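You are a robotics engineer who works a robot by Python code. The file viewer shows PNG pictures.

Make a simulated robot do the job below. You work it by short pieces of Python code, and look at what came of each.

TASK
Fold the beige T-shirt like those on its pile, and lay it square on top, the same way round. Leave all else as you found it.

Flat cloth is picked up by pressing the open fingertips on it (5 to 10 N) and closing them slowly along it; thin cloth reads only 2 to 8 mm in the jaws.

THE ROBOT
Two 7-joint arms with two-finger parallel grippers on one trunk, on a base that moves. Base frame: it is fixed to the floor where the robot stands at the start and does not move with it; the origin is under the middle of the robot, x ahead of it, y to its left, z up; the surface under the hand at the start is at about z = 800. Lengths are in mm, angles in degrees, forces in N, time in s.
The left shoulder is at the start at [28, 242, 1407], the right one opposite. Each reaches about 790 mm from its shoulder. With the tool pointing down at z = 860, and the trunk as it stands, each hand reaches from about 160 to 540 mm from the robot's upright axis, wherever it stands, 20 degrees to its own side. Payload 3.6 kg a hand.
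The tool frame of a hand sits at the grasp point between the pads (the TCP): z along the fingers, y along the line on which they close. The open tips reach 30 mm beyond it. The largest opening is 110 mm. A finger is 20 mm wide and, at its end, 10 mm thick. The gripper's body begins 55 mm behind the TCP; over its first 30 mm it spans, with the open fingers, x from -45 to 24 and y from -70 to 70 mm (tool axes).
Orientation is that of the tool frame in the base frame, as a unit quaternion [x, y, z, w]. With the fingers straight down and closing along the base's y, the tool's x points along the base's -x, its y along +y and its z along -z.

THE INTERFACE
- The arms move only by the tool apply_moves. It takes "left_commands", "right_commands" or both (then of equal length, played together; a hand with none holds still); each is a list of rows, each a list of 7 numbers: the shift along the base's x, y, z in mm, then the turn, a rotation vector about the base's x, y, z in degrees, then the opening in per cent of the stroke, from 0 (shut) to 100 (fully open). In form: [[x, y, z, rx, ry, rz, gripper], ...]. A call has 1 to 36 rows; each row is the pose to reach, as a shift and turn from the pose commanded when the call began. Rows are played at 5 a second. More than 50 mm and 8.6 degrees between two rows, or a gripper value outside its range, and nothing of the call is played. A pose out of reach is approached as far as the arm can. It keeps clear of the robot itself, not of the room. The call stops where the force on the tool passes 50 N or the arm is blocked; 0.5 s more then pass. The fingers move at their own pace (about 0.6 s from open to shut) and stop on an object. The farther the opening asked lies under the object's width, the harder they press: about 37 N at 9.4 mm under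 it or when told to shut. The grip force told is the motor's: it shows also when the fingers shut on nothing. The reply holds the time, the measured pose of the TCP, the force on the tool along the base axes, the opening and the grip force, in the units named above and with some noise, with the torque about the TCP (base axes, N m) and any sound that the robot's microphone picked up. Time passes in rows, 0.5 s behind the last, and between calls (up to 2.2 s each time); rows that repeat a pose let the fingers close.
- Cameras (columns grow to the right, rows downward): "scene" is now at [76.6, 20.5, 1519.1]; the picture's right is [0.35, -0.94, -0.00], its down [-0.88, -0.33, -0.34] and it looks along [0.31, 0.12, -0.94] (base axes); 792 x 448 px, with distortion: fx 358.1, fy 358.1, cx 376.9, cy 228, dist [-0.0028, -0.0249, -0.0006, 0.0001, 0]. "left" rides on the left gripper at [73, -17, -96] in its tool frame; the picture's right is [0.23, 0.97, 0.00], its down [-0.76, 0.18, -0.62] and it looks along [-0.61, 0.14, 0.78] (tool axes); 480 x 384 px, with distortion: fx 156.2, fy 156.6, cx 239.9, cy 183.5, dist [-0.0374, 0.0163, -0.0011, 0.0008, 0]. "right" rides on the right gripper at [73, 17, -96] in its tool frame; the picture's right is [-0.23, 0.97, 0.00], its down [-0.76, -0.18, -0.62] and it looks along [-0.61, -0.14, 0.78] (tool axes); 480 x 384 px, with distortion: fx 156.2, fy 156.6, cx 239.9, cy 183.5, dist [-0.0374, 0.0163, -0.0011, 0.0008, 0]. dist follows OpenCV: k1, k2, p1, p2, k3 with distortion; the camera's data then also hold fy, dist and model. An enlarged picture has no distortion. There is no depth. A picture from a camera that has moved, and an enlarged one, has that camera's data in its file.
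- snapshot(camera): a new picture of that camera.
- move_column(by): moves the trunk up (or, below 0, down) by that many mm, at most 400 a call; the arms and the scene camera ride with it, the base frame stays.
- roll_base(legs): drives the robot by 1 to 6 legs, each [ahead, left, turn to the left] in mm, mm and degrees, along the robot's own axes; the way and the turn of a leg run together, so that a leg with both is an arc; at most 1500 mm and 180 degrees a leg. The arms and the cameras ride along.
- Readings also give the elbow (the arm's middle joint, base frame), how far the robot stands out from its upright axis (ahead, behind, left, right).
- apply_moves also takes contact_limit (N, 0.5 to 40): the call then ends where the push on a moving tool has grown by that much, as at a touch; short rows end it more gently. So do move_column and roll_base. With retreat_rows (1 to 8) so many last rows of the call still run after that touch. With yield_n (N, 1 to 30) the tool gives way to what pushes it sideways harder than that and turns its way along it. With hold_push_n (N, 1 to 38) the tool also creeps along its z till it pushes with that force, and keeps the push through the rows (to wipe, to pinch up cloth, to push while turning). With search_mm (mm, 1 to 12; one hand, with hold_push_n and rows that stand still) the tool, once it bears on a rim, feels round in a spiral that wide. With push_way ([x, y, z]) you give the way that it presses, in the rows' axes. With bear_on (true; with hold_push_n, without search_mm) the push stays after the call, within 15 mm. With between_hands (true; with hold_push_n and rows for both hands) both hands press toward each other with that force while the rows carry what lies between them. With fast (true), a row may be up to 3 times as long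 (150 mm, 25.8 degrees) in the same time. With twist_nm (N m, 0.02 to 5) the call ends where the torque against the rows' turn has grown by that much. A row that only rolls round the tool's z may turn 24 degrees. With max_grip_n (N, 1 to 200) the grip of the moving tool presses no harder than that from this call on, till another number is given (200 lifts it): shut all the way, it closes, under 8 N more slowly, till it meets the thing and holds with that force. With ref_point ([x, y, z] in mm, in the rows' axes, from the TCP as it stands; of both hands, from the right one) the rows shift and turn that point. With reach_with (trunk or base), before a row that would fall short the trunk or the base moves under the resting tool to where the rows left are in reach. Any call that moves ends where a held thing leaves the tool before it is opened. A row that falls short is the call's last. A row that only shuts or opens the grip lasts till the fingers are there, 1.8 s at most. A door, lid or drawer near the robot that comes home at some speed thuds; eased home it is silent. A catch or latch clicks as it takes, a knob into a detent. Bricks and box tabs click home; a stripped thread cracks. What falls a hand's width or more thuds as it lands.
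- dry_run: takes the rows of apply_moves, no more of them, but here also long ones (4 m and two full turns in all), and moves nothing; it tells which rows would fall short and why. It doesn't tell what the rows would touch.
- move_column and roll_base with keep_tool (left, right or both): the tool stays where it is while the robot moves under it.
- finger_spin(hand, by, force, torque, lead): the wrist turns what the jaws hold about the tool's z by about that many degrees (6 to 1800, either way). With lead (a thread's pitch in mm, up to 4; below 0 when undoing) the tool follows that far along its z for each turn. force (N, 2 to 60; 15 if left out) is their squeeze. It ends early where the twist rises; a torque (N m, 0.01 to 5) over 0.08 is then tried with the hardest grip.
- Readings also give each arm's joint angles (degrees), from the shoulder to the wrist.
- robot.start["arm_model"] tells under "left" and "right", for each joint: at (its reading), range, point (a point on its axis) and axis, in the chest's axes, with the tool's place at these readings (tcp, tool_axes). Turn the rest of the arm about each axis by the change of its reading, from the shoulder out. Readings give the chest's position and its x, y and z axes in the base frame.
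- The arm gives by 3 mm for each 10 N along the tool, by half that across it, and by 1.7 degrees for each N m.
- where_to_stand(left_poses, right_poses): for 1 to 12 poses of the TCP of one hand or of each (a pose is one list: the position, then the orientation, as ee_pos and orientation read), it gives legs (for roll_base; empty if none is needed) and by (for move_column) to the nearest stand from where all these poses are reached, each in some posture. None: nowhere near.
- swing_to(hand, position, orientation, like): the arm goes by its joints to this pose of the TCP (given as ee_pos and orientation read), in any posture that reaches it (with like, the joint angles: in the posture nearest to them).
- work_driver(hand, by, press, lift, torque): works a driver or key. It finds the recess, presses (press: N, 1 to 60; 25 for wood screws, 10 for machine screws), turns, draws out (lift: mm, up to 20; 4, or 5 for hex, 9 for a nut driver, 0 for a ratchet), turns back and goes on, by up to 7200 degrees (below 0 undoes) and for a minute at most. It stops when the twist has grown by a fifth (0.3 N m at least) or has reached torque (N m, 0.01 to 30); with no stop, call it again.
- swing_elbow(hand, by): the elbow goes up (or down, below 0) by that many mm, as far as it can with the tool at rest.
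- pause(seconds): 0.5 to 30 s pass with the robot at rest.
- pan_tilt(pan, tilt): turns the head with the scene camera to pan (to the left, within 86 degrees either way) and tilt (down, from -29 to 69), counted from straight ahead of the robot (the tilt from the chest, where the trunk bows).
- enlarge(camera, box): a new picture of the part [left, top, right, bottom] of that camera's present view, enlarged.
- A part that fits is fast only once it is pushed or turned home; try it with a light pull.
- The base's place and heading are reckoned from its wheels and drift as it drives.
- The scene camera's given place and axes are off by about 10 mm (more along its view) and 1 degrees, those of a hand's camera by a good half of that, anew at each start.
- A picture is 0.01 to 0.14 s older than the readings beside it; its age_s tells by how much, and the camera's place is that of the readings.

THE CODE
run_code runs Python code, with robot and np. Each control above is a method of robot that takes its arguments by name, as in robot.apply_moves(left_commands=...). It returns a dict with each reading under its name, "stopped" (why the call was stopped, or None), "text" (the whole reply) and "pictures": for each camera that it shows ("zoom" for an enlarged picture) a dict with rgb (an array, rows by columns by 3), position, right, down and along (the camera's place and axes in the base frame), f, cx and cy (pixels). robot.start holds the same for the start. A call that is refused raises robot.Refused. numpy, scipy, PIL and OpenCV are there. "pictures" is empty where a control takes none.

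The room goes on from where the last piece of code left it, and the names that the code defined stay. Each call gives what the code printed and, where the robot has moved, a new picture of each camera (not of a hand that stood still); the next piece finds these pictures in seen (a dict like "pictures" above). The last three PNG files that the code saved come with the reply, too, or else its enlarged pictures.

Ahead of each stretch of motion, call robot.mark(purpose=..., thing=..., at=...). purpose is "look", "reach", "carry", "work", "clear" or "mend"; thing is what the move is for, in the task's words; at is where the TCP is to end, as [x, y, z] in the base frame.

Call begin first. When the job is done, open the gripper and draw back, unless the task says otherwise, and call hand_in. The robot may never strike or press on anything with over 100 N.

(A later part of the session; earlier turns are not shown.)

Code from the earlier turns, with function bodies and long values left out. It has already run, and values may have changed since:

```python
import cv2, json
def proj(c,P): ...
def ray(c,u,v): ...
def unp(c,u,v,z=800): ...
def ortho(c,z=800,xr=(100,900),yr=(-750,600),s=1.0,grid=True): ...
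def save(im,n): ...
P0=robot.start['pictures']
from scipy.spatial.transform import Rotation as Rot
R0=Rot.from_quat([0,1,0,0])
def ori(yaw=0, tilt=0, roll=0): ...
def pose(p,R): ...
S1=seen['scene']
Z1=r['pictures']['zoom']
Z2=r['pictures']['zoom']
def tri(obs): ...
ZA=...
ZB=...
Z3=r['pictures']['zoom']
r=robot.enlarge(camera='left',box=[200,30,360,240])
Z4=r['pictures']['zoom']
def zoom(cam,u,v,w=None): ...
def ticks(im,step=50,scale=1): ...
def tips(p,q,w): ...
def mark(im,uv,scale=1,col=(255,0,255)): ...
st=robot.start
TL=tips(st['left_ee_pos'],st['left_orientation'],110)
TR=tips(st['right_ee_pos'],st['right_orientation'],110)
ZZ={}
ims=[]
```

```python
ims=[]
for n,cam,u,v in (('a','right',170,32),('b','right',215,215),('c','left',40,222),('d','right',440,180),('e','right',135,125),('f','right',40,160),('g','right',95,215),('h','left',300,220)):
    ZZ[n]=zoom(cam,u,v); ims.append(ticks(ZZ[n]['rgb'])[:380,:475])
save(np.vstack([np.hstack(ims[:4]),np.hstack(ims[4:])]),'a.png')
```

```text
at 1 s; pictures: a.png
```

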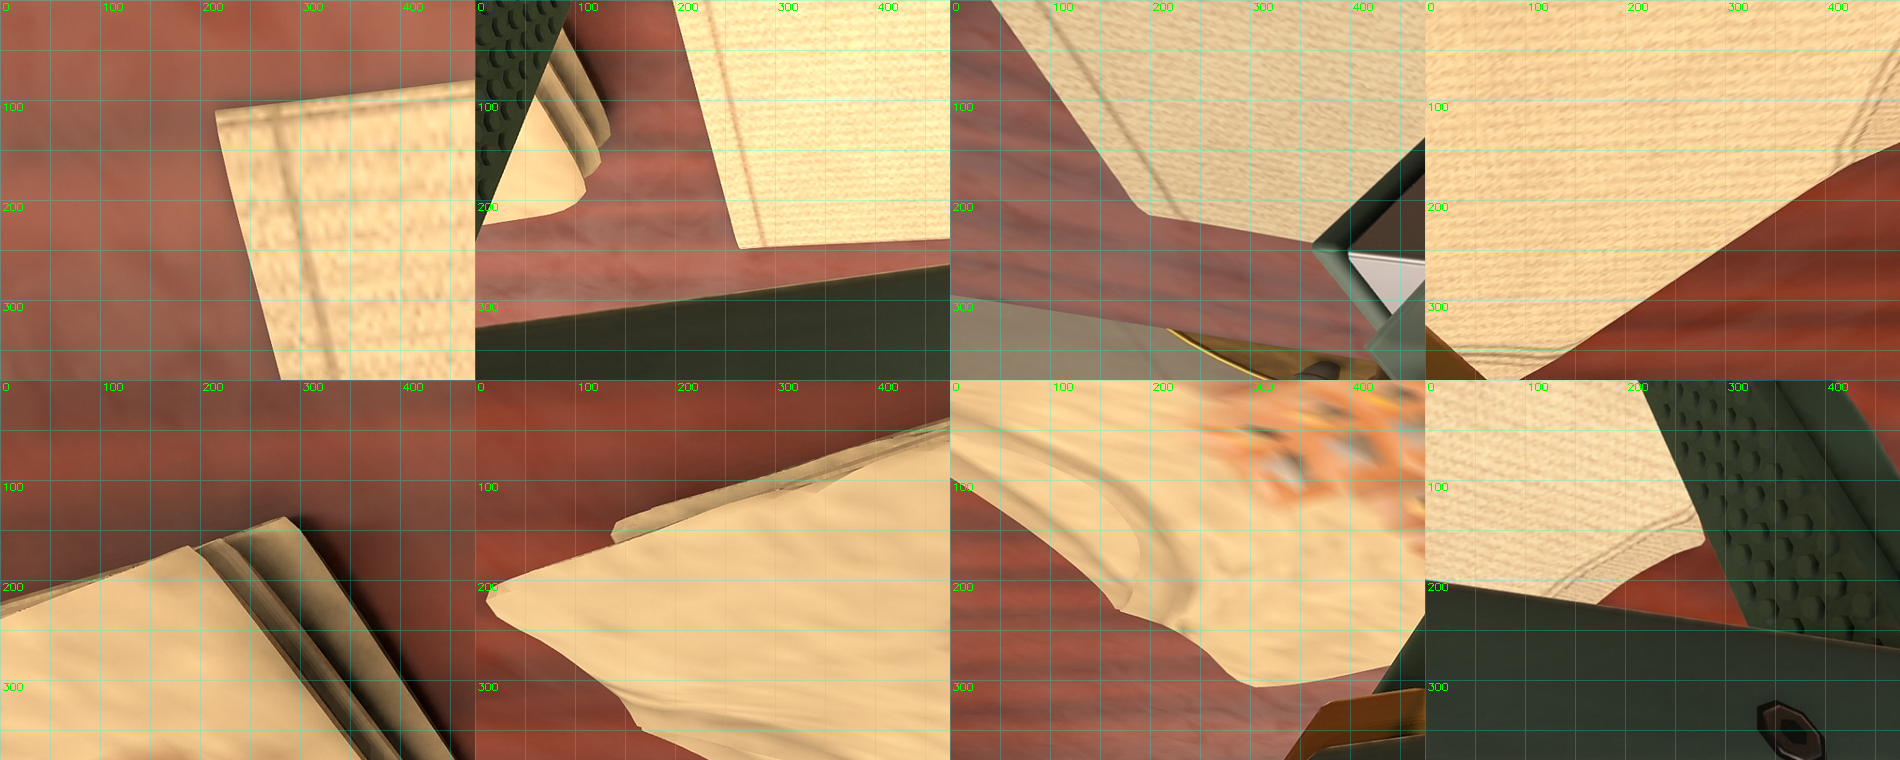

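```python
from scipy.optimize import least_squares
def corr(c,e):
    B=np.array([c['right'],c['down'],c['along']],float).T
    B2=B@Rot.from_rotvec(np.radians(e[3:6])).as_matrix()
    d=dict(c); d['position']=np.array(c['position'])+B@e[:3]; d['right'],d['down'],d['along']=B2.T
    return d
ZC=dict(ZA,f=560.9,cx=293.5,cy=364.8)
OBS=[] # cam name, cam, point (name or xyz), u,v, sigma px
def ob(cn,c,p,u,v,s): OBS.append((cn,c,p,u,v,s))
ob('left',ZZ['l1'],TL[0],297,263,6);ob('left',ZZ['l1'],TL[1],296,151,6);ob('left',ZZ['l2'],TL[2],168,230,6);ob('left',ZZ['l2'],TL[3],219,138,6)
ob('right',ZZ['r1'],TR[0],316,240,6);ob('right',ZZ['r1'],TR[1],267,149,6);ob('right',ZZ['r2'],TR[2],183,264,6);ob('right',ZZ['r2'],TR[3],187,148,6)
ob('scene',ZZ['s1'],TL[1],484,173,5);ob('scene',ZZ['s2'],TR[0],500,228,5);ob('scene',ZZ['s2'],TR[1],514,267,5);ob('scene',ZZ['s2'],TR[3],243,309,5)
ob('scene',ZZ['s1'],'n_pit',499,311,3);ob('scene',ZZ['s1'],'n_slo',528,408,3);ob('scene',ZZ['s4'],'n_hem',397,349,3)
ob('scene',ZZ['s3'],'f_pit',564,228,3);ob('scene',ZZ['s3'],'f_slo',599,175,3);ob('scene',ZZ['s3'],'f_top',414,93,3);ob('scene',ZZ['s3'],'f_sh',187,279,4)
ob('scene',ZC,'f_pit',420,90,1.5);ob('scene',ZC,'f_slo',439,77,1.5);ob('scene',ZC,'f_top',387,16,1.5);ob('scene',ZC,'f_sh',289,57,2);ob('scene',ZC,'n_pit',274,327,1.5)
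for n,p in (('n_pit',(360.5,158.5)),('n_slo',(315,147)),('n_top',(247,290)),('n_sh',(428,380))):
    u,v=proj(Z4,[p[0],p[1],800]); ob('left',Z4,n,u,v,1.2)
ob('right',ZZ['a'],'n_hem',215,111,4);ob('right',ZZ['b'],'f_hem',264,247,3);ob('left',ZZ['c'],'f_hem',196,214,5);ob('right',ZZ['d'],'f_sh',150,350,8);ob('left',ZZ['h'],'n_neck',280,161,5)
ob('scene',ZA,'p_tf',224,293,2);ob('scene',Z1,'p_tf',422/1.6,632/1.6,3);ob('right',ZZ['e'],'p_tf',189,166,4)
ob('scene',ZA,'p_bf',190,298,2);ob('scene',Z1,'p_bf',366/1.6,678/1.6,3);ob('right',ZZ['e'],'p_bf',288,137,6)
ob('scene',ZA,'p_tn',603,389,3);ob('right',ZZ['f'],'p_tn',15,210,8)
ob('scene',ZA,'p_mn',547,397,3);ob('right',ZZ['f'],'p_mn',139,145,8);ob('scene',Z1,'p_mn',1085/1.6,527/1.6,5)
free=['p_tf','p_bf','p_tn','p_mn']
shp=['hem','pit','slo','top','sh','neck']
def unpack(x):
    E={'scene':x[0:6],'left':x[6:12],'right':x[12:18]}
    H=x[18:20];th=np.radians(x[20]);zt=x[21]
    eu=np.array([np.sin(th),np.cos(th)]);ev=np.array([np.cos(th),-np.sin(th)])
    pts={}
    for i,n in enumerate(shp):
        u,v=x[22+2*i:24+2*i]
        pts['n_'+n]=np.r_[H+u*eu-v*ev,zt];pts['f_'+n]=np.r_[H+u*eu+v*ev,zt]
    for i,n in enumerate(free): pts[n]=x[34+3*i:37+3*i]
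    return E,pts
def res(x):
    E,pts=unpack(x); r=[]
    for cn,c,p,u,v,s in OBS:
        P=pts[p] if isinstance(p,str) else p
        r+=list((proj(corr(c,E[cn]),P)-[u,v])/s)
    r+=list(x[0:6]/[7,7,12,.8,.8,.8])+list(x[6:12]/[4,4,6,.5,.5,.5])+list(x[12:18]/[4,4,6,.5,.5,.5])+[(x[21]-802)/5,x[22]/.01]
    return np.array(r)
x0=np.r_[np.zeros(18),548,-290,8,802, 0,248,414,248,395,290,530,372,640,200,700,85, 410,-370,840,410,-350,810,425,-700,840,420,-650,820]
so=least_squares(res,x0); x=so.x; E,PT=unpack(x)
print(so.cost,E,x[18:22],x[22:34].reshape(-1,2))
for k,v in PT.items(): print(k,v)
print(so.fun[:2*len(OBS)].reshape(-1,2).T)
print(np.sqrt(np.diag(np.linalg.inv(so.jac.T@so.jac))))
```

```text
17.468241257282884 {'scene': array([ -7.8,   5.4, -22.6,   0.1,   0.1,   0.1]), 'left': array([-1.9, -1.6, -0.6,  0.4,  0.1,  0.5]), 'right': array([-1.9, -3.2,  4.6,  0.1, -0.2, -0.3])} [ 542.2 -289.4    8.4  799.3] [[  0.  247.9]
 [414.9 249.6]
 [396.7 292.5]
 [530.  379.9]
 [644.4 212.2]
 [707.6  74.8]]
n_hem [ 297.  -253.2  799.3]
f_hem [ 787.5 -325.7  799.3]
n_pit [356.  157.5 799.3]
f_pit [849.8  84.5 799.3]
n_slo [310.9 145.8 799.3]
f_slo [889.6  60.3 799.3]
n_top [243.9 290.5 799.3]
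f_top [995.6 179.3 799.3]
n_sh [426.6 379.1 799.3]
f_sh [846.4 317.  799.3]
n_neck [571.7 421.5 799.3]
f_neck [719.7 399.7 799.3]
p_tf [ 405.8 -373.2  845.6]
p_bf [ 410.4 -366.8  801.7]
p_tn [ 425.3 -688.6  851.5]
p_mn [ 420.2 -679.3  812.9]
[[ 0.2  0.2 -0.8 -0.3  0.4 -0.4 -0.1 -0.  -0.9 -0.7 -0.4  0.3  0.4 -0.1  0.2 -0.1 -0.2  0.1  0.  -1.3 -0.6  1.6 -0.   0.7  0.2 -0.2  0.4 -0.1 -0.2  0.5  0.2
  -0.7  0.   1.  -0.3  0.4  0.3  0.   0.3 -0.4 -0.1 -0.7 -0.1  0.4]
 [ 1.  -0.3  0.2 -0.8  0.6 -0.7  0.5 -0.7  0.2  0.1  0.2 -0.  -0.5 -0.2  0.  -0.1  1.6  0.4  0.  -0.5 -0.6  0.  -1.  -0.3 -0.7 -0.6  0.3  0.7  0.1 -0.4  0.3
   0.9  0.  -0.3  0.3 -0.4 -0.2  0.1 -0.3  0.6  0.9  0.5  0.5 -0.6]]
[2.5 2.7 1.7 0.2 0.2 0.1 0.8 1.  1.1 0.3 0.2 0.2 0.8 0.8 1.  0.2 0.2 0.2 2.3 1.5 0.2 2.2 0.  2.  1.9 1.5 1.8 1.8 2.5 2.5 3.4 1.9 5.7 3.7 1.8 3.2 4.7 2.6 3.9
 6.7 2.8 7.  5.4 2.9 6.6 5.8]
at 1 s; pictures: none, as the robot has not moved
```

```python
TH=8.4; Hc=np.array([542.2,-289.4]); eu=np.array([np.sin(np.radians(TH)),np.cos(np.radians(TH)),0]); ev=np.array([eu[1],-eu[0],0]); ez=np.array([0,0,1.])
def W(u,v,z=800): return np.r_[Hc,0]+u*eu+v*ev+z*ez
def UV(p): d=np.array(p,float)-np.r_[Hc,0]; return np.array([d@eu,d@ev,d[2]])
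print('robot',UV([0,0,0]))
for t in (0,20,35,50):
  for v in (-350,-240,-100,0,80,150,240,300,350):
    R=ori(-TH,t); d=R.apply([0,0,1])
    r=robot.where_to_stand(left_poses=[pose(W(520,v)-30*d,R)])
    print(t,v,W(520,v),r['text'].replace('\n',' '))
R=ori(-TH,30); tgt=W(520,300)-30*R.apply([0,0,1])
rv=(R*R0.inv()).as_rotvec(degrees=True)
print(robot.dry_run(left_commands=[list(tgt-st['left_ee_pos'])+list(rv)+[40]])['text'])
save(ortho(corr(Z3,E['right']),z=847,xr=(350,750),yr=(-740,-320),s=2.2),'a.png')
```

```text
robot [ 207.1 -578.7    0. ]
0 -350 [271.9 276.2 800. ] legs: [] by: 0.0
0 -240 [380.7 260.1 800. ] legs: [] by: -100.0
0 -100 [519.2 239.6 800. ] legs: [] by: -300.0
0 0 [618.2 225.  800. ] legs: [] by: -400.0
0 80 [697.3 213.3 800. ] legs: [[75.0, 75.0, 0.0], [0.0, 0.0, -15.0]] by: -300.0
0 150 [766.6 203.1 800. ] legs: [[75.0, 75.0, 0.0], [0.0, 0.0, -30.0]] by: -300.0
0 240 [855.6 190.  800. ] legs: [[150.0, 225.0, 0.0], [0.0, 0.0, -60.0]] by: -200.0
0 300 [914.9 181.2 800. ] legs: [[150.0, 225.0, 0.0], [0.0, 0.0, -60.0]] by: -200.0
0 350 [964.4 173.9 800. ] legs: None by: None
20 -350 [271.9 276.2 800. ] legs: [] by: 0.0
20 -240 [380.7 260.1 800. ] legs: [] by: -100.0
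20 -100 [519.2 239.6 800. ] legs: [] by: -200.0
20 0 [618.2 225.  800. ] legs: [] by: -300.0
20 80 [697.3 213.3 800. ] legs: [] by: -400.0
20 150 [766.6 203.1 800. ] legs: [[75.0, 75.0, 0.0], [0.0, 0.0, -15.0]] by: -300.0
20 240 [855.6 190.  800. ] legs: [[75.0, 75.0, 0.0], [0.0, 0.0, -60.0]] by: -300.0
20 300 [914.9 181.2 800. ] legs: [[150.0, 225.0, 0.0], [0.0, 0.0, -60.0]] by: -200.0
20 350 [964.4 173.9 800. ] legs: [[150.0, 225.0, 0.0], [0.0, 0.0, -60.0]] by: -200.0
35 -350 [271.9 276.2 800. ] legs: [] by: 0.0
35 -240 [380.7 260.1 800. ] legs: [] by: 0.0
35 -100 [519.2 239.6 800. ] legs: [] by: -100.0
35 0 [618.2 225.  800. ] legs: [] by: -200.0
35 80 [697.3 213.3 800. ] legs: [] by: -300.0
35 150 [766.6 203.1 800. ] legs: [] by: -500.0
35 240 [855.6 190.  800. ] legs: [[75.0, 75.0, 0.0], [0.0, 0.0, -30.0]] by: -300.0
35 300 [914.9 181.2 800. ] legs: [[75.0, 75.0, 0.0], [0.0, 0.0, -60.0]] by: -300.0
35 350 [964.4 173.9 800. ] legs: [[150.0, 225.0, 0.0], [0.0, 0.0, -60.0]] by: -200.0
50 -350 [271.9 276.2 800. ] legs: [] by: 0.0
50 -240 [380.7 260.1 800. ] legs: [] by: -100.0
50 -100 [519.2 239.6 800. ] legs: [] by: -100.0
50 0 [618.2 225.  800. ] legs: [] by: -200.0
50 80 [697.3 213.3 800. ] legs: [] by: -300.0
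50 150 [766.6 203.1 800. ] legs: [] by: -400.0
50 240 [855.6 190.  800. ] legs: [[75.0, 75.0, 0.0], [0.0, 0.0, -15.0]] by: -300.0
50 300 [914.9 181.2 800. ] legs: [[75.0, 75.0, 0.0], [0.0, 0.0, -30.0]] by: -300.0
50 350 [964.4 173.9 800. ] legs: [[75.0, 150.0, 0.0], [0.0, 0.0, -60.0]] by: -300.0
left hand would fall short: row 1 (row 1: the arm is stretched; short by 326.0 mm and 19.0 degrees; no clear posture reaches the last pose from here; it does with the base 200.0 mm ahead and 0.0 to the left and the trunk moved by -300.0; with reach_with the robot looks for a place from which the rows are in reach)
at 1 s; pictures: scene, a.png
```

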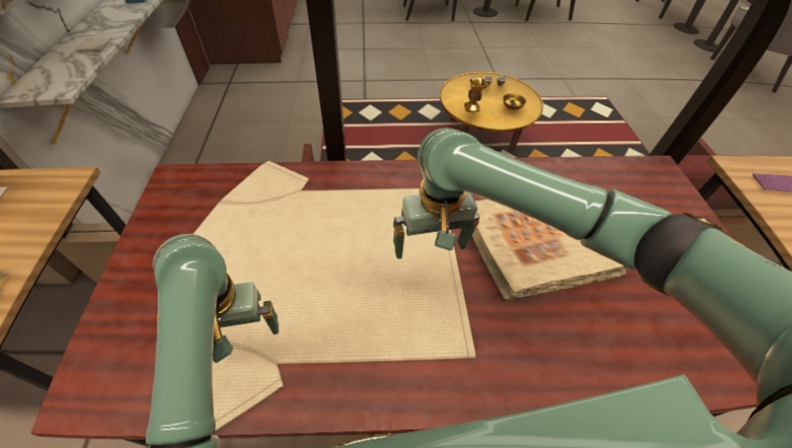

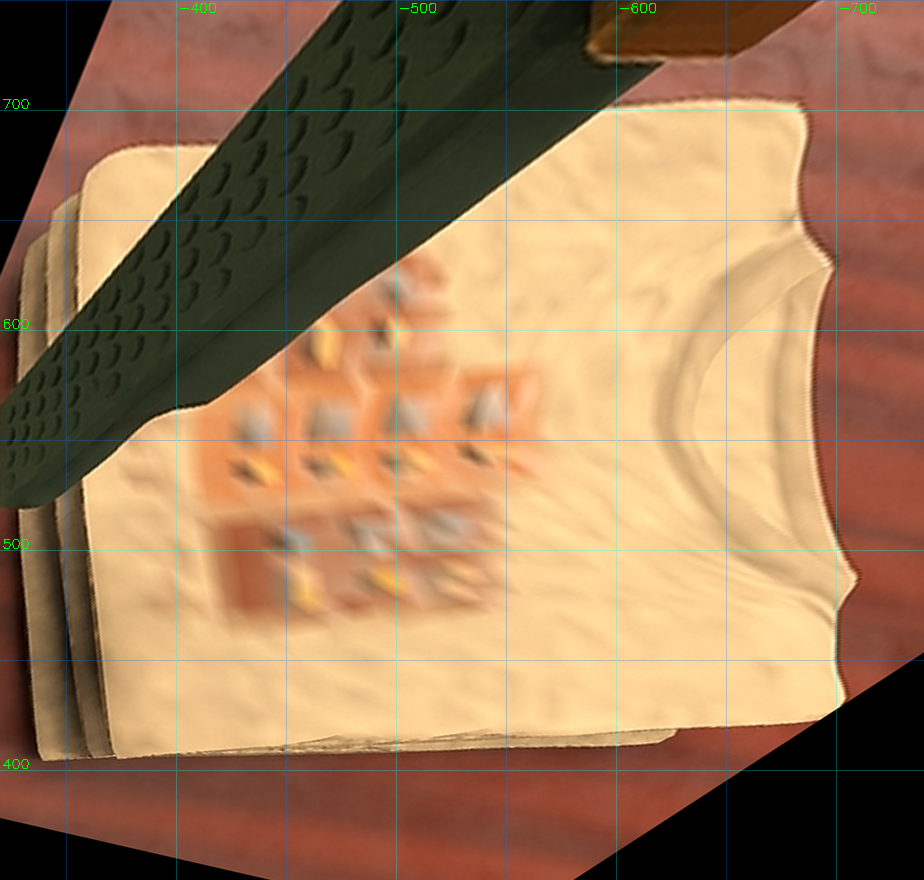

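```python
def tp(u,v,z=800,t=0,yaw=0):
    R=ori(-TH+yaw,t); return pose(W(u,v,z)-30*R.apply([0,0,1]),R)
def ws(L,Rr):
    return robot.where_to_stand(left_poses=L,right_poses=Rr)['text'].replace('\n',' ')
for t in (0,10,20):
    print('near',t,ws([tp(515,-342,t=t),tp(515,-140,980,t=t),tp(515,62,815,t=t)],[tp(35,-238,t=t),tp(35,-140,900,t=t),tp(35,-42,815,t=t)]))
for t in (35,40,45,50,55):
  for vv in (300,342):
    print('far',t,vv,ws([tp(515,vv,t=t),tp(515,140,980,t=t),tp(515,-62,815,t=t)],[tp(35,238,t=t),tp(35,140,900,t=t),tp(35,42,815,t=t)]), '|', ws([tp(515,vv,t=t)],[tp(35,238,t=t)]))
AM=st['arm_model']
def fk(side,q,chest_p=None,chest_ax=None):
    m=AM[side]; pts=[np.array(p,float) for p in m['point']]+[np.array(m['tcp'],float)]
    ax=[np.array(a,float)/np.linalg.norm(a) for a in m['axis']]; T=np.array(m['tool_axes'],float).T
    for i in range(7):
        Rm=Rot.from_rotvec(ax[i]*np.radians(q[i]-m['at'][i])).as_matrix()
        for j in range(i+1,8): pts[j]=pts[i]+Rm@(pts[j]-pts[i])
        for j in range(i+1,7): ax[j]=Rm@ax[j]
        T=Rm@T
    pts=np.array(pts)
    if chest_p is not None:
        C=np.array(chest_ax,float).T; pts=pts@C.T+chest_p; T=C@T
    return pts,T
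p,T=fk('left',st['left_joint angles'],st['chest position'],st['chest axes']); print(p,np.linalg.norm(np.diff(p,axis=0),axis=1))
for e in (2,10,20,40): 
    p,T=fk('left',[0,0,0,e,0,0,0]); print(e,np.linalg.norm(p[5]-p[1]),p[5],p[7])
```

```text
near 0 legs: [[75.0, -75.0, 0.0], [0.0, 0.0, -30.0]] by: -200.0
near 10 legs: [[75.0, 0.0, 0.0], [0.0, 0.0, -15.0]] by: -100.0
near 20 legs: [[75.0, 0.0, 0.0], [0.0, 0.0, -15.0]] by: -100.0
far 35 300 legs: None by: None | legs: None by: None
far 35 342 legs: None by: None | legs: None by: None
far 40 300 legs: None by: None | legs: [[75.0, 75.0, 0.0], [0.0, 0.0, -15.0]] by: -300.0
far 40 342 legs: None by: None | legs: None by: None
far 45 300 legs: [[150.0, 150.0, 0.0], [0.0, 0.0, -15.0]] by: -200.0 | legs: [] by: -500.0
far 45 342 legs: None by: None | legs: None by: None
far 50 300 legs: [[150.0, 150.0, 0.0], [0.0, 0.0, -15.0]] by: -200.0 | legs: [] by: -500.0
far 50 342 legs: None by: None | legs: None by: None
far 55 300 legs: [[150.0, 150.0, 0.0], [0.0, 0.0, -15.0]] by: -200.0 | legs: [] by: -500.0
far 55 342 legs: None by: None | legs: None by: None
[[  26.9  174.  1407.3]
 [  26.9  242.1 1407.3]
 [  35.7  233.3 1314.5]
 [  85.3  210.  1101.1]
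 [ 181.4  200.9 1105.4]
 [ 364.9  188.2 1172.6]
 [ 364.9  188.2 1117.6]
 [ 364.8  188.2  982.6]] [ 68.1  93.6 220.4  96.7 195.8  55.  134.9]
2 600.8584779855847 [  29.7  241.7 -600.6] [  36.4  241.8 -790.4]
10 602.7402664853565 [  70.1  241.7 -600.4] [ 103.2  241.8 -787.5]
20 600.969838792156 [ 119.9  241.7 -592.3] [ 184.9  241.8 -770.8]
40 583.7780488606618 [ 211.6  241.7 -551.1] [ 333.7  241.8 -696.5]
at 1 s; pictures: scene
```

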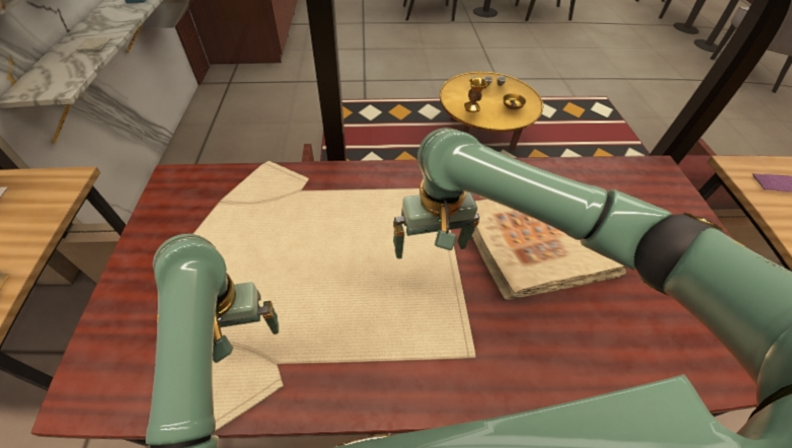

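```python
def brief(r):
    print('t',r.get('time_s'),'stopped',r.get('stopped'))
    for s in('left','right'):
        if s+'_ee_pos' in r:
            print(s,'pos',np.array(r[s+'_ee_pos']),'uv',UV(r[s+'_ee_pos']),'F',r[s+'_ft_force'],'w',r[s+'_width'],'g',r[s+'_finger_force'],'elb',r[s+'_elbow'],'q',r[s+'_joint angles'])
    for k in('robot x, y, heading','chest position','chest axes','stands out','trunk travel left (down, up)'):
        if k in r: print(k,r[k],end='; ')
    print()
    known=('time_s','left_','right_','trunk travel','robot x','stands out','chest','head pan')
    for l in r['text'].split('\n'):
        if l and not l.startswith(known): print('>>',l)
robot.mark(purpose='reach',thing='near sleeve and hem corner of the beige T-shirt',at=list(W(515,-342,830)))
r=robot.roll_base(legs=[[62,40,-12]],keep_tool='both'); brief(r)
r=robot.move_column(by=-130,keep_tool='left'); brief(r); last=r
```

```text
t 2.3 stopped None
left pos [365.6 187.1 981.6] uv [ 445.6 -244.3  981.6] F [-0.2, -0.2, 0.6] w 110.2 g 0.1 elb [85.5, 209.9, 1101.0] q [6.6, -5.4, -5.2, 104.4, 50.6, -142.5, 59.7]
right pos [ 444.1 -169.  1042.1] uv [ 104.8 -114.6 1042.1] F [0.0, 0.2, -0.8] w 109.8 g 0.0 elb [245.4, -381.3, 1231.4] q [49.4, 30.9, -62.4, 92.7, 93.2, -115.1, 90.0]
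robot x, y, heading [2.6, -2.5, -0.2]; chest position [9.5, 0.1, 1407.6]; chest axes [[0.9998, -0.0018, -0.0218], [0.0018, 1.0, 0.0], [0.0218, 0.0, 0.9998]]; stands out [497.0, 271.0, 300.0, 456.0]; trunk travel left (down, up) [-521.0, 242.0]; 
>> cut short: leg 1
t 2.7 stopped None
left pos [365.7 187.1 981.6] uv [ 445.6 -244.2  981.6] F [0.3, 0.3, -0.3] w 110.2 g 0.0 elb [85.5, 209.9, 1101.0] q [6.6, -5.4, -5.2, 104.4, 50.6, -142.5, 59.7]
right pos [ 444.3 -168.9 1042.1] uv [ 104.9 -114.5 1042.1] F [0.3, -0.4, 0.2] w 109.8 g 0.2 elb [245.4, -381.3, 1231.4] q [49.4, 30.9, -62.4, 92.7, 93.2, -115.1, 90.0]
robot x, y, heading [2.6, -2.5, -0.2]; chest position [9.7, 0.0, 1407.6]; chest axes [[0.9998, -0.0017, -0.022], [0.0017, 1.0, 0.0], [0.022, -0.0001, 0.9998]]; stands out [497.0, 271.0, 300.0, 456.0]; trunk travel left (down, up) [-521.0, 242.0]; 
>> left hand out of reach, approached as far as the arm can: row 1
at 3 s; pictures: scene
```

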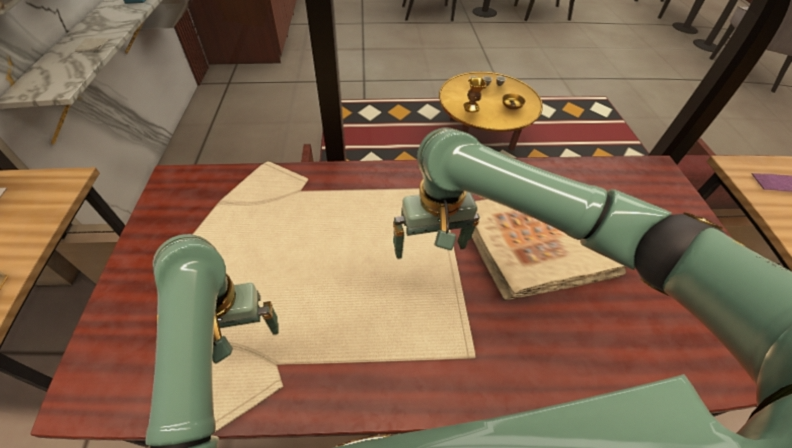

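```python
def chest_of(bx,by_,hd,z,dx=8.,pitch=1.27):
    Rz=Rot.from_euler('z',hd,degrees=True); C=(Rz*Rot.from_euler('y',pitch,degrees=True)).as_matrix()
    return np.array([bx,by_,z])+Rz.apply([dx,0,0]),C.T
def ik(side,p,R,ch,q0,elb_w=None):
    m=AM[side]; lo,hi=np.array(m['range']).T
    def f(q):
        pts,T=fk(side,q,*ch)
        r=list(pts[7]-p)+list(Rot.from_matrix(T@R.as_matrix().T).as_rotvec()*300)
        r+=[0.0 if elb_w is None else (q[1]-elb_w)*.3]
        return np.r_[r,(q-q0)*.002]
    s=least_squares(f,np.clip(q0,lo+1,hi-1),bounds=(lo,hi)); pts,T=fk(side,s.x,*ch)
    return s.x,pts,np.linalg.norm(s.fun[:6])
qL=np.array(last['left_joint angles']); qR=np.array(last['right_joint angles'])
for z in (1407,1310,1260):
  ch=chest_of(62,40,-12,z)
  for (u,v,zz,t) in ((515,-342,800,10),(515,-140,990,10),(515,62,815,10)):
    P=tp(u,v,zz,t)
    for q2 in (0,25,50):
        q,pts,e=ik('left',np.array(P[:3]),Rot.from_quat(P[3:]),ch,qL,q2); print(z,v,q2,q,'elb',pts[3],round(e,1))
P=tp(515,-342,850,10); Rr=Rot.from_quat(P[3:])
print(robot.dry_run(left_commands=[list(np.array(P[:3])-last['left_ee_pos'])+list((Rr*R0.inv()).as_rotvec(degrees=True))+[40]])['text'])
```

```text
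1407 -342 0 [-35.3   0.    4.8 107.2  23.  -71.5  18.5] elb [ -19.2  306.9 1138.8] 0.0
1407 -342 25 [-32.6  25.  -16.7 107.2  24.5 -68.9  48.9] elb [  31.5  420.6 1153.5] 0.0
1407 -342 50 [ -9.4  50.  -57.2 107.2  23.7 -64.6  87. ] elb [ 160.9  494.3 1188.2] 0.0
1407 -140 0 [   2.5    0.     7.4  117.2   53.7 -138.9   49.6] elb [ 174.7  267.  1095.5] 0.0
1407 -140 25 [   3.1   25.   -10.4  117.2   69.1 -129.1   70.1] elb [ 202.7  387.2 1122.9] 0.0
1407 -140 50 [  17.2   50.   -38.5  117.2   74.4 -105.5   81.9] elb [ 265.6  476.2 1206.8] 0.0
1407 62 0 [ 50.5   0.6  48.6  11.2 -26.2 -53.1   5.7] elb [ 387.9  243.8 1218.1] 24.0
1407 62 25 [ 54.   10.3 -89.1  11.8  98.8 -48.   19.2] elb [ 388.1  245.6 1218.1] 24.0
1407 62 50 [ 54.1  10.8 -89.7  12.8  98.8 -48.   19.9] elb [ 388.5  248.4 1218.3] 24.1
1310 -342 0 [-40.6   0.    5.5 129.3  31.4 -92.6  27. ] elb [ -42.8  312.3 1058.1] 0.0
1310 -342 25 [-39.8  25.   -9.  129.3  34.  -89.1  53. ] elb [   3.9  430.  1076.3] 0.0
1310 -342 50 [-28.4  50.  -31.4 129.3  34.1 -83.3  80.2] elb [ 105.4  512.2 1112.9] 0.0
1310 -140 0 [  17.6  -23.    23.   126.4   46.  -164.    40.4] elb [ 221.5  139.4 1037.5] 14.1
1310 -140 25 [  17.6  -23.    23.   126.4   46.  -164.    40.4] elb [ 221.5  139.4 1037.5] 14.1
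1310 -140 50 [  17.6  -23.    23.   126.4   46.  -164.    40.4] elb [ 221.5  139.4 1037.5] 14.1
1310 62 0 [ 41.1   0.   13.9  45.3  18.3 -88.6  19.5] elb [ 357.5  231.5 1088.5] 0.0
1310 62 25 [ 53.1  25.  -64.6  45.3  76.5 -72.9  43. ] elb [ 395.2  326.5 1138. ] 0.0
1310 62 50 [ 62.2  27.1 -90.   45.8  91.7 -62.8  44.4] elb [ 412.2  331.4 1168.6] 0.7
1260 -342 0 [ -41.3    0.     6.2  139.4   37.6 -105.3   32.8] elb [ -45.6  313.3 1010.3] 0.0
1260 -342 25 [ -41.4   25.    -5.7  139.4   40.8 -100.8   57.2] elb [  -1.4  432.7 1031.3] 0.0
1260 -342 50 [-33.4  50.  -23.1 139.4  41.  -93.5  81.4] elb [  92.5  517.5 1072.3] 0.0
1260 -140 0 [  20.5  -23.    21.4  128.1   42.9 -164.    39.5] elb [234.7 135.9 993.6] 48.5
1260 -140 25 [  20.5  -23.    21.4  128.1   42.9 -164.    39.5] elb [234.7 135.9 993.6] 48.5
1260 -140 50 [  20.5  -23.    21.4  128.1   42.9 -164.    39.5] elb [234.7 135.9 993.6] 48.5
1260 62 0 [  39.7    0.    11.5   57.6   26.2 -103.2   26.1] elb [ 351.9  231.5 1033.1] 0.0
1260 62 25 [ 46.6  25.  -42.1  57.6  68.1 -91.9  48.2] elb [ 380.2  336.1 1070.6] 0.0
1260 62 50 [ 66.8  33.1 -89.9  57.9  92.5 -69.8  52.4] elb [ 416.4  360.8 1144.8] 0.4
every row is in reach
at 3 s; pictures: scene
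```

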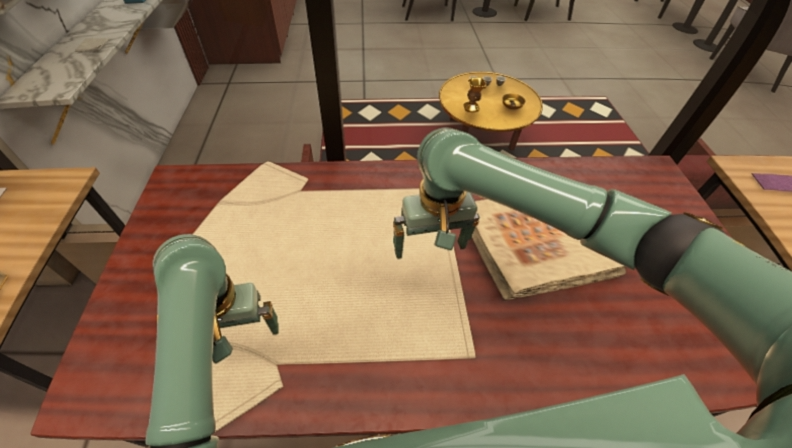

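```python
robot.mark(purpose='reach',thing='near sleeve and hem corner of the beige T-shirt',at=list(W(515,-342,830)))
r=robot.roll_base(legs=[[60,45,-11]]); brief(r)
if r['stopped'] is None:
    r=robot.move_column(by=-80); brief(r)
last=r
```

```text
t 4.8 stopped None
left pos [458.1 154.3 982.4] uv [ 426.7 -148.   982.4] F [-0.7, -1.2, 0.1] w 110.2 g 0.0 elb [195.2, 249.5, 1100.9] q [7.1, -1.3, -8.7, 104.4, 55.9, -143.0, 64.9]
right pos [ 468.1 -209.8 1043.1] uv [  67.9  -84.9 1043.1] F [0.3, -0.4, 0.2] w 109.8 g 0.1 elb [232.9, -379.5, 1228.1] q [49.4, 30.9, -62.4, 92.7, 93.2, -115.1, 90.0]
robot x, y, heading [67.9, 36.5, -10.6]; chest position [71.7, 35.9, 1407.0]; chest axes [[0.9821, -0.187, -0.0216], [0.187, 0.9824, 0.0007], [0.021, -0.0047, 0.9998]]; stands out [497.0, 325.0, 295.0, 457.0]; trunk travel left (down, up) [-521.0, 243.0]; 
t 6.3 stopped None
left pos [458.  154.6 903.4] uv [ 426.9 -148.2  903.4] F [0.0, -0.3, 0.8] w 110.2 g 0.1 elb [195.7, 247.9, 1018.1] q [6.8, -1.8, -8.4, 106.9, 55.9, -144.2, 65.2]
right pos [ 468.9 -210.7  964. ] uv [ 67.1 -84.  964. ] F [0.4, 0.6, -0.1] w 109.8 g 0.1 elb [256.5, -403.1, 1184.4] q [60.3, 35.2, -76.9, 95.7, 95.7, -104.1, 91.0]
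robot x, y, heading [67.7, 36.4, -10.5]; chest position [82.3, 34.4, 1326.7]; chest axes [[0.9812, -0.1861, -0.0512], [0.1863, 0.9825, 0.0], [0.0503, -0.0096, 0.9987]]; stands out [498.0, 325.0, 297.0, 469.0]; trunk travel left (down, up) [-441.0, 323.0];
at 6 s; pictures: scene, right, left
```

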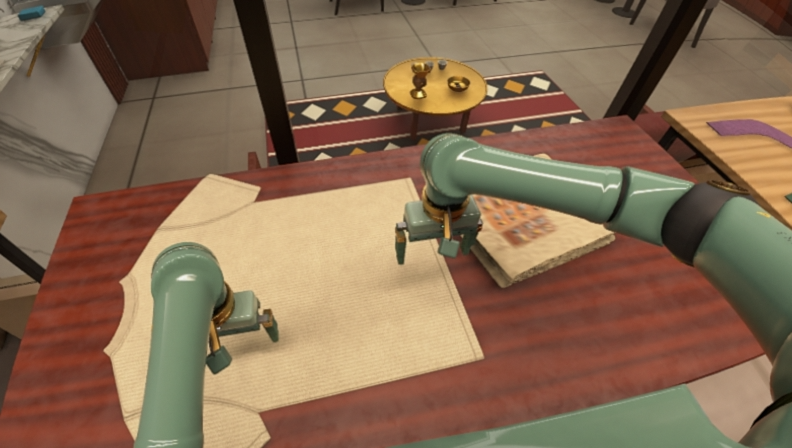

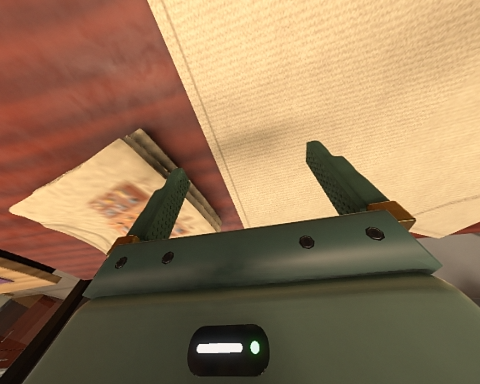

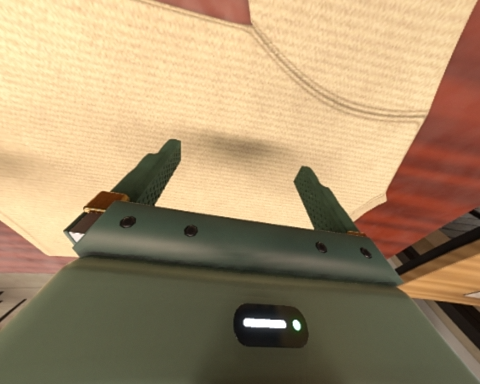

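```python
OUT=np.array([(0,-248),(415,-249.6),(396.7,-292.5),(530,-380),(644.4,-212),(707,-76),(707,76),(644.4,212),(530,380),(396.7,292.5),(415,249.6),(0,248)])
def uvo(c,cn,z=800,ur=(-450,760),vr=(-420,420),s=1.1,outline=True,extra=None):
    c=corr(c,E[cn])
    us=np.arange(ur[1],ur[0],-1/s); vs=np.arange(vr[1],vr[0],-1/s)
    V,U=np.meshgrid(vs,us,indexing='ij')
    P=np.r_[Hc,0]+U[...,None]*eu+V[...,None]*ev+z*ez
    uv=proj(c,P).astype(np.float32)
    im=cv2.remap(np.ascontiguousarray(c['rgb']),uv[...,0],uv[...,1],cv2.INTER_CUBIC)
    ov=im.copy(); px=lambda u,v:(int(round((ur[1]-u)*s)),int(round((vr[1]-v)*s)))
    for u in range(int(np.ceil(ur[0]/50)*50),ur[1]+1,50): cv2.line(ov,px(u,vr[0]),px(u,vr[1]),(0,255,255) if u%100==0 else (0,120,255),1)
    for v in range(int(np.ceil(vr[0]/50)*50),vr[1]+1,50): cv2.line(ov,px(ur[0],v),px(ur[1],v),(0,255,255) if v%100==0 else (0,120,255),1)
    im=cv2.addWeighted(im,.8,ov,.2,0)
    k=100 if s<2 else 50
    for u in range(int(np.ceil(ur[0]/k)*k),ur[1]+1,k): cv2.putText(im,str(u),(px(u,0)[0]+2,12),0,.45,(0,255,0),1)
    for v in range(int(np.ceil(vr[0]/k)*k),vr[1]+1,k): cv2.putText(im,str(v),(2,px(0,v)[1]-2),0,.45,(0,255,0),1)
    if outline:
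        for p in OUT: cv2.circle(im,px(*p),3,(255,0,255),1)
    if extra is not None:
        for p in extra: cv2.drawMarker(im,px(p[0],p[1]),(0,0,255),cv2.MARKER_CROSS,9,1)
    return im
save(uvo(seen['scene'],'scene'),'a.png'); save(np.hstack([uvo(seen['left'],'left',ur=(200,760)),uvo(seen['right'],'right',ur=(-450,200))]),'b.png')
CMD={}
def cur(r,s): return np.array(r[s+'_ee_pos'],float),Rot.from_quat(r[s+'_orientation'])
def tcp_of(tip,R): return np.array(tip,float)-30*R.apply([0,0,1])
def rows_from(r,s,poses):
    p0,Ra=cur(r,s)
    return [[float(a) for a in list(p-p0)+list((R*Ra.inv()).as_rotvec(degrees=True))+[min(100,max(0,w/1.1))]] for p,R,w in poses]
def ease(n): 
    t=np.arange(1,n+1)/n; return 0.5*t+0.5*(3*t*t-2*t**3)
def glide(r,s,p1,R1,w1,n,ctrl=None):
    p0,Ra=cur(r,s); w0=r[s+'_width']; rv=(R1*Ra.inv()).as_rotvec(); out=[]
    for a in ease(n):
        p=p0+(p1-p0)*a if ctrl is None else (1-a)**2*p0+2*a*(1-a)*np.array(ctrl)+a*a*p1
        out.append((p,Rot.from_rotvec(rv*a)*Ra,w0+(w1-w0)*min(1,a*1.3)))
    return out
Rn=ori(-TH,8)
gl=glide(last,'left',tcp_of(W(515,-342,835),Rn),Rn,36,8,ctrl=W(500,-330,905)); gr=glide(last,'right',tcp_of(W(36,-238,835),Rn),Rn,36,8,ctrl=W(40,-225,940))
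Lr,Rr_=rows_from(last,'left',gl),rows_from(last,'right',gr)
print(robot.dry_run(left_commands=Lr,right_commands=Rr_)['text'])
```

```text
every row is in reach
at 6 s; pictures: scene, a.png, b.png
```

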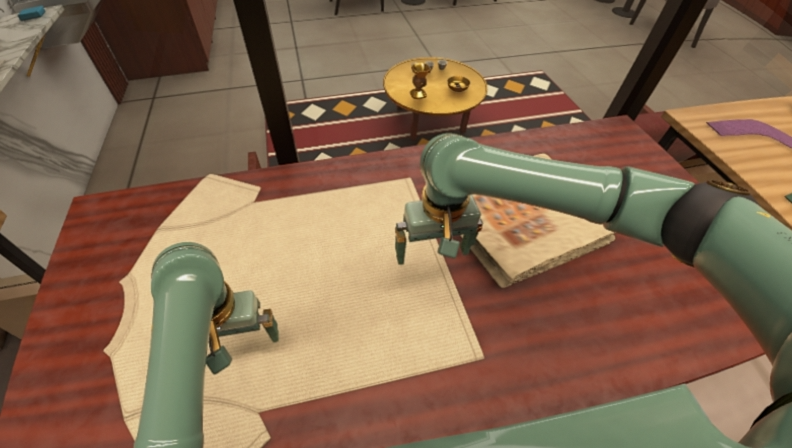

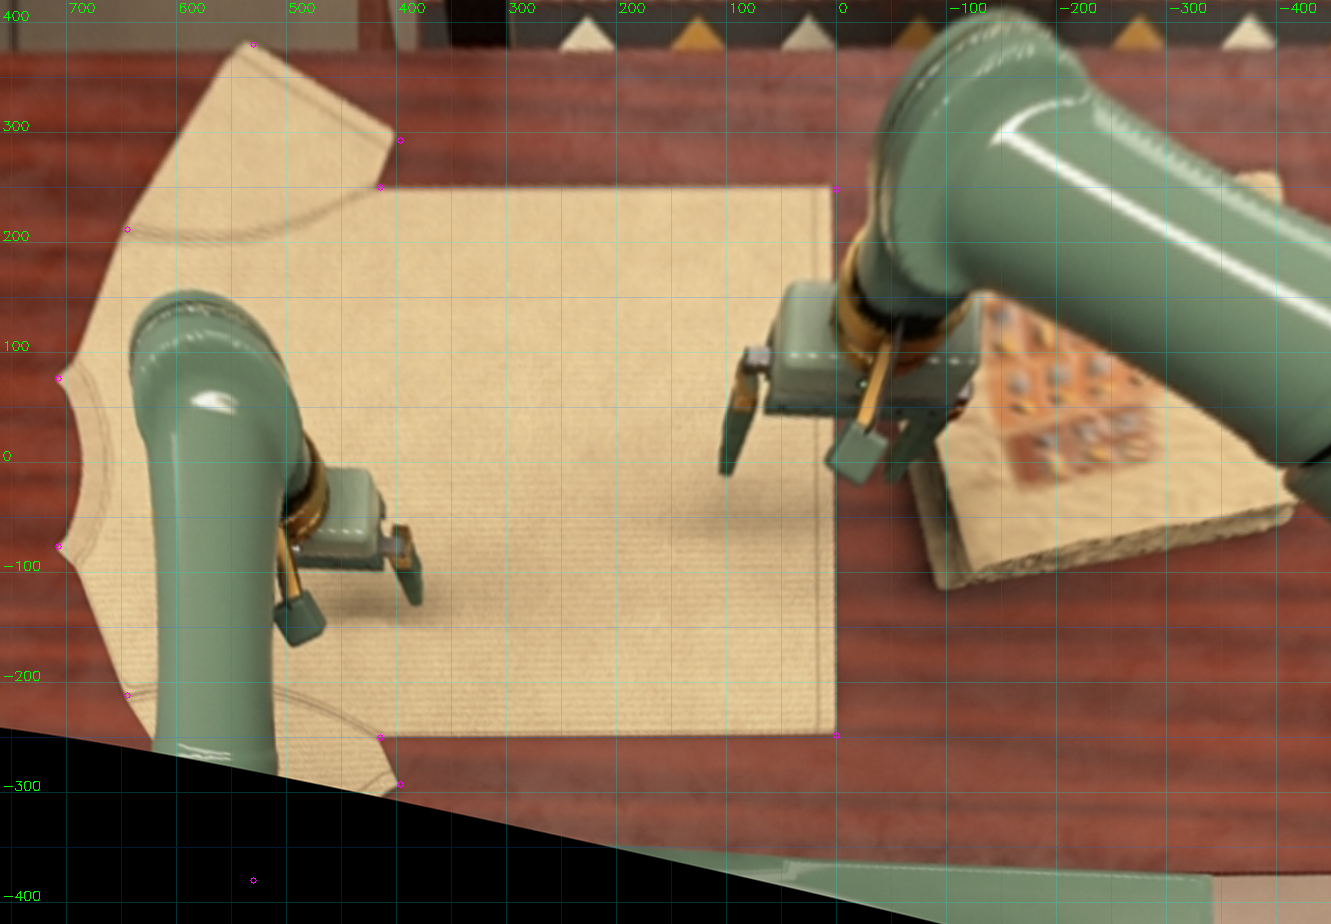

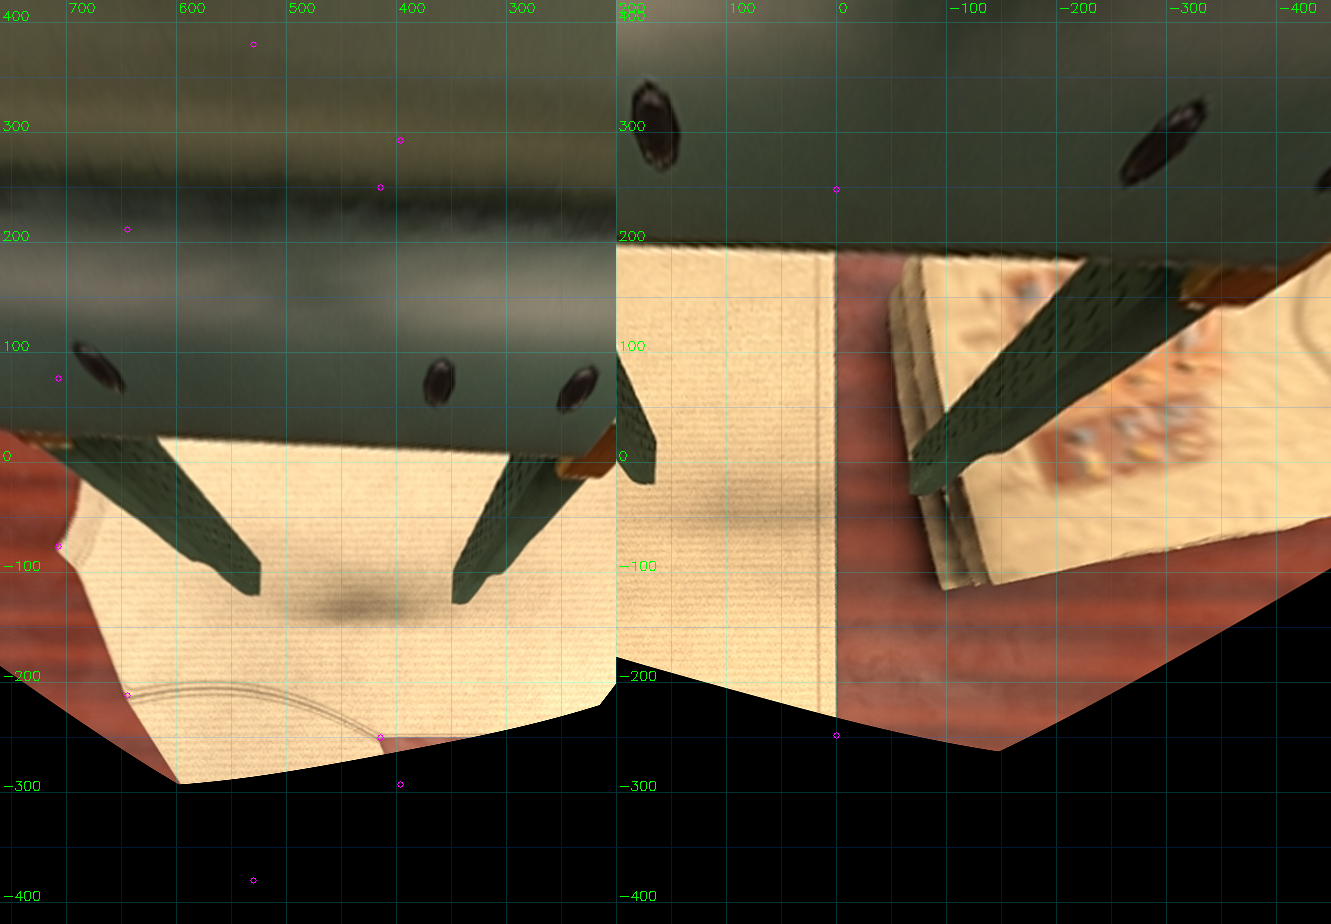

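```python
Rn=ori(-TH,20)
gl=glide(last,'left',tcp_of(W(516,-336,818),Rn),Rn,36,9,ctrl=W(505,-335,910)); gr=glide(last,'right',tcp_of(W(33,-233,818),Rn),Rn,36,9,ctrl=W(38,-230,945))
Lr,Rr_=rows_from(last,'left',gl),rows_from(last,'right',gr)
d=robot.dry_run(left_commands=Lr,right_commands=Rr_)['text']; print(d)
def tip_of(r,s):
    p,R=cur(r,s); return p+30*R.apply([0,0,1])
if d.startswith('every'):
    r=robot.apply_moves(left_commands=Lr,right_commands=Rr_); brief(r); last=r
    ims=[]
    for s,(u,v) in (('left',(516,-336)),('right',(33,-233))):
        z=robot.enlarge(camera=s,box=[140,90,340,250])['pictures']['zoom']
        print(s,UV(tip_of(r,s)))
        ims.append(uvo(z,s,ur=(u-90,u+90),vr=(v-60,v+100),s=4,extra=[(u+a,v-9.4) for a in(-28,-18,18,28)]))
    save(np.hstack(ims),'a.png')
```

```text
every row is in reach
t 8.6 stopped None
left pos [275.1 271.3 844.4] uv [ 515.7 -346.1  844.4] F [-0.2, 0.1, -0.2] w 36.1 g 0.0 elb [-22.0, 428.8, 1113.6] q [-45.7, 24.4, -9.0, 129.6, 18.4, -69.8, 47.5]
right pos [ 307.2 -221.3  844.2] uv [  33.  -242.4  844.2] F [0.3, 0.1, -0.7] w 36.3 g 0.1 elb [115.1, -447.7, 1135.7] q [31.0, 51.3, -86.2, 119.0, 34.9, -80.1, 103.7]
robot x, y, heading [67.7, 36.4, -10.5]; chest position [82.6, 34.5, 1326.4]; chest axes [[0.9812, -0.1861, -0.0515], [0.1863, 0.9825, 0.0], [0.0506, -0.0096, 0.9987]]; stands out [310.0, 325.0, 434.0, 531.0]; trunk travel left (down, up) [-441.0, 323.0]; 
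>> left joints allow a turn about the tool's z of: [320.0, -80.0]
>> right joints allow a turn about the tool's z of: [140.0, -310.0]
left [ 515.8 -335.8  816.2]
right [  33.1 -232.2  816. ]
at 9 s; pictures: scene, right, left, a.png
```

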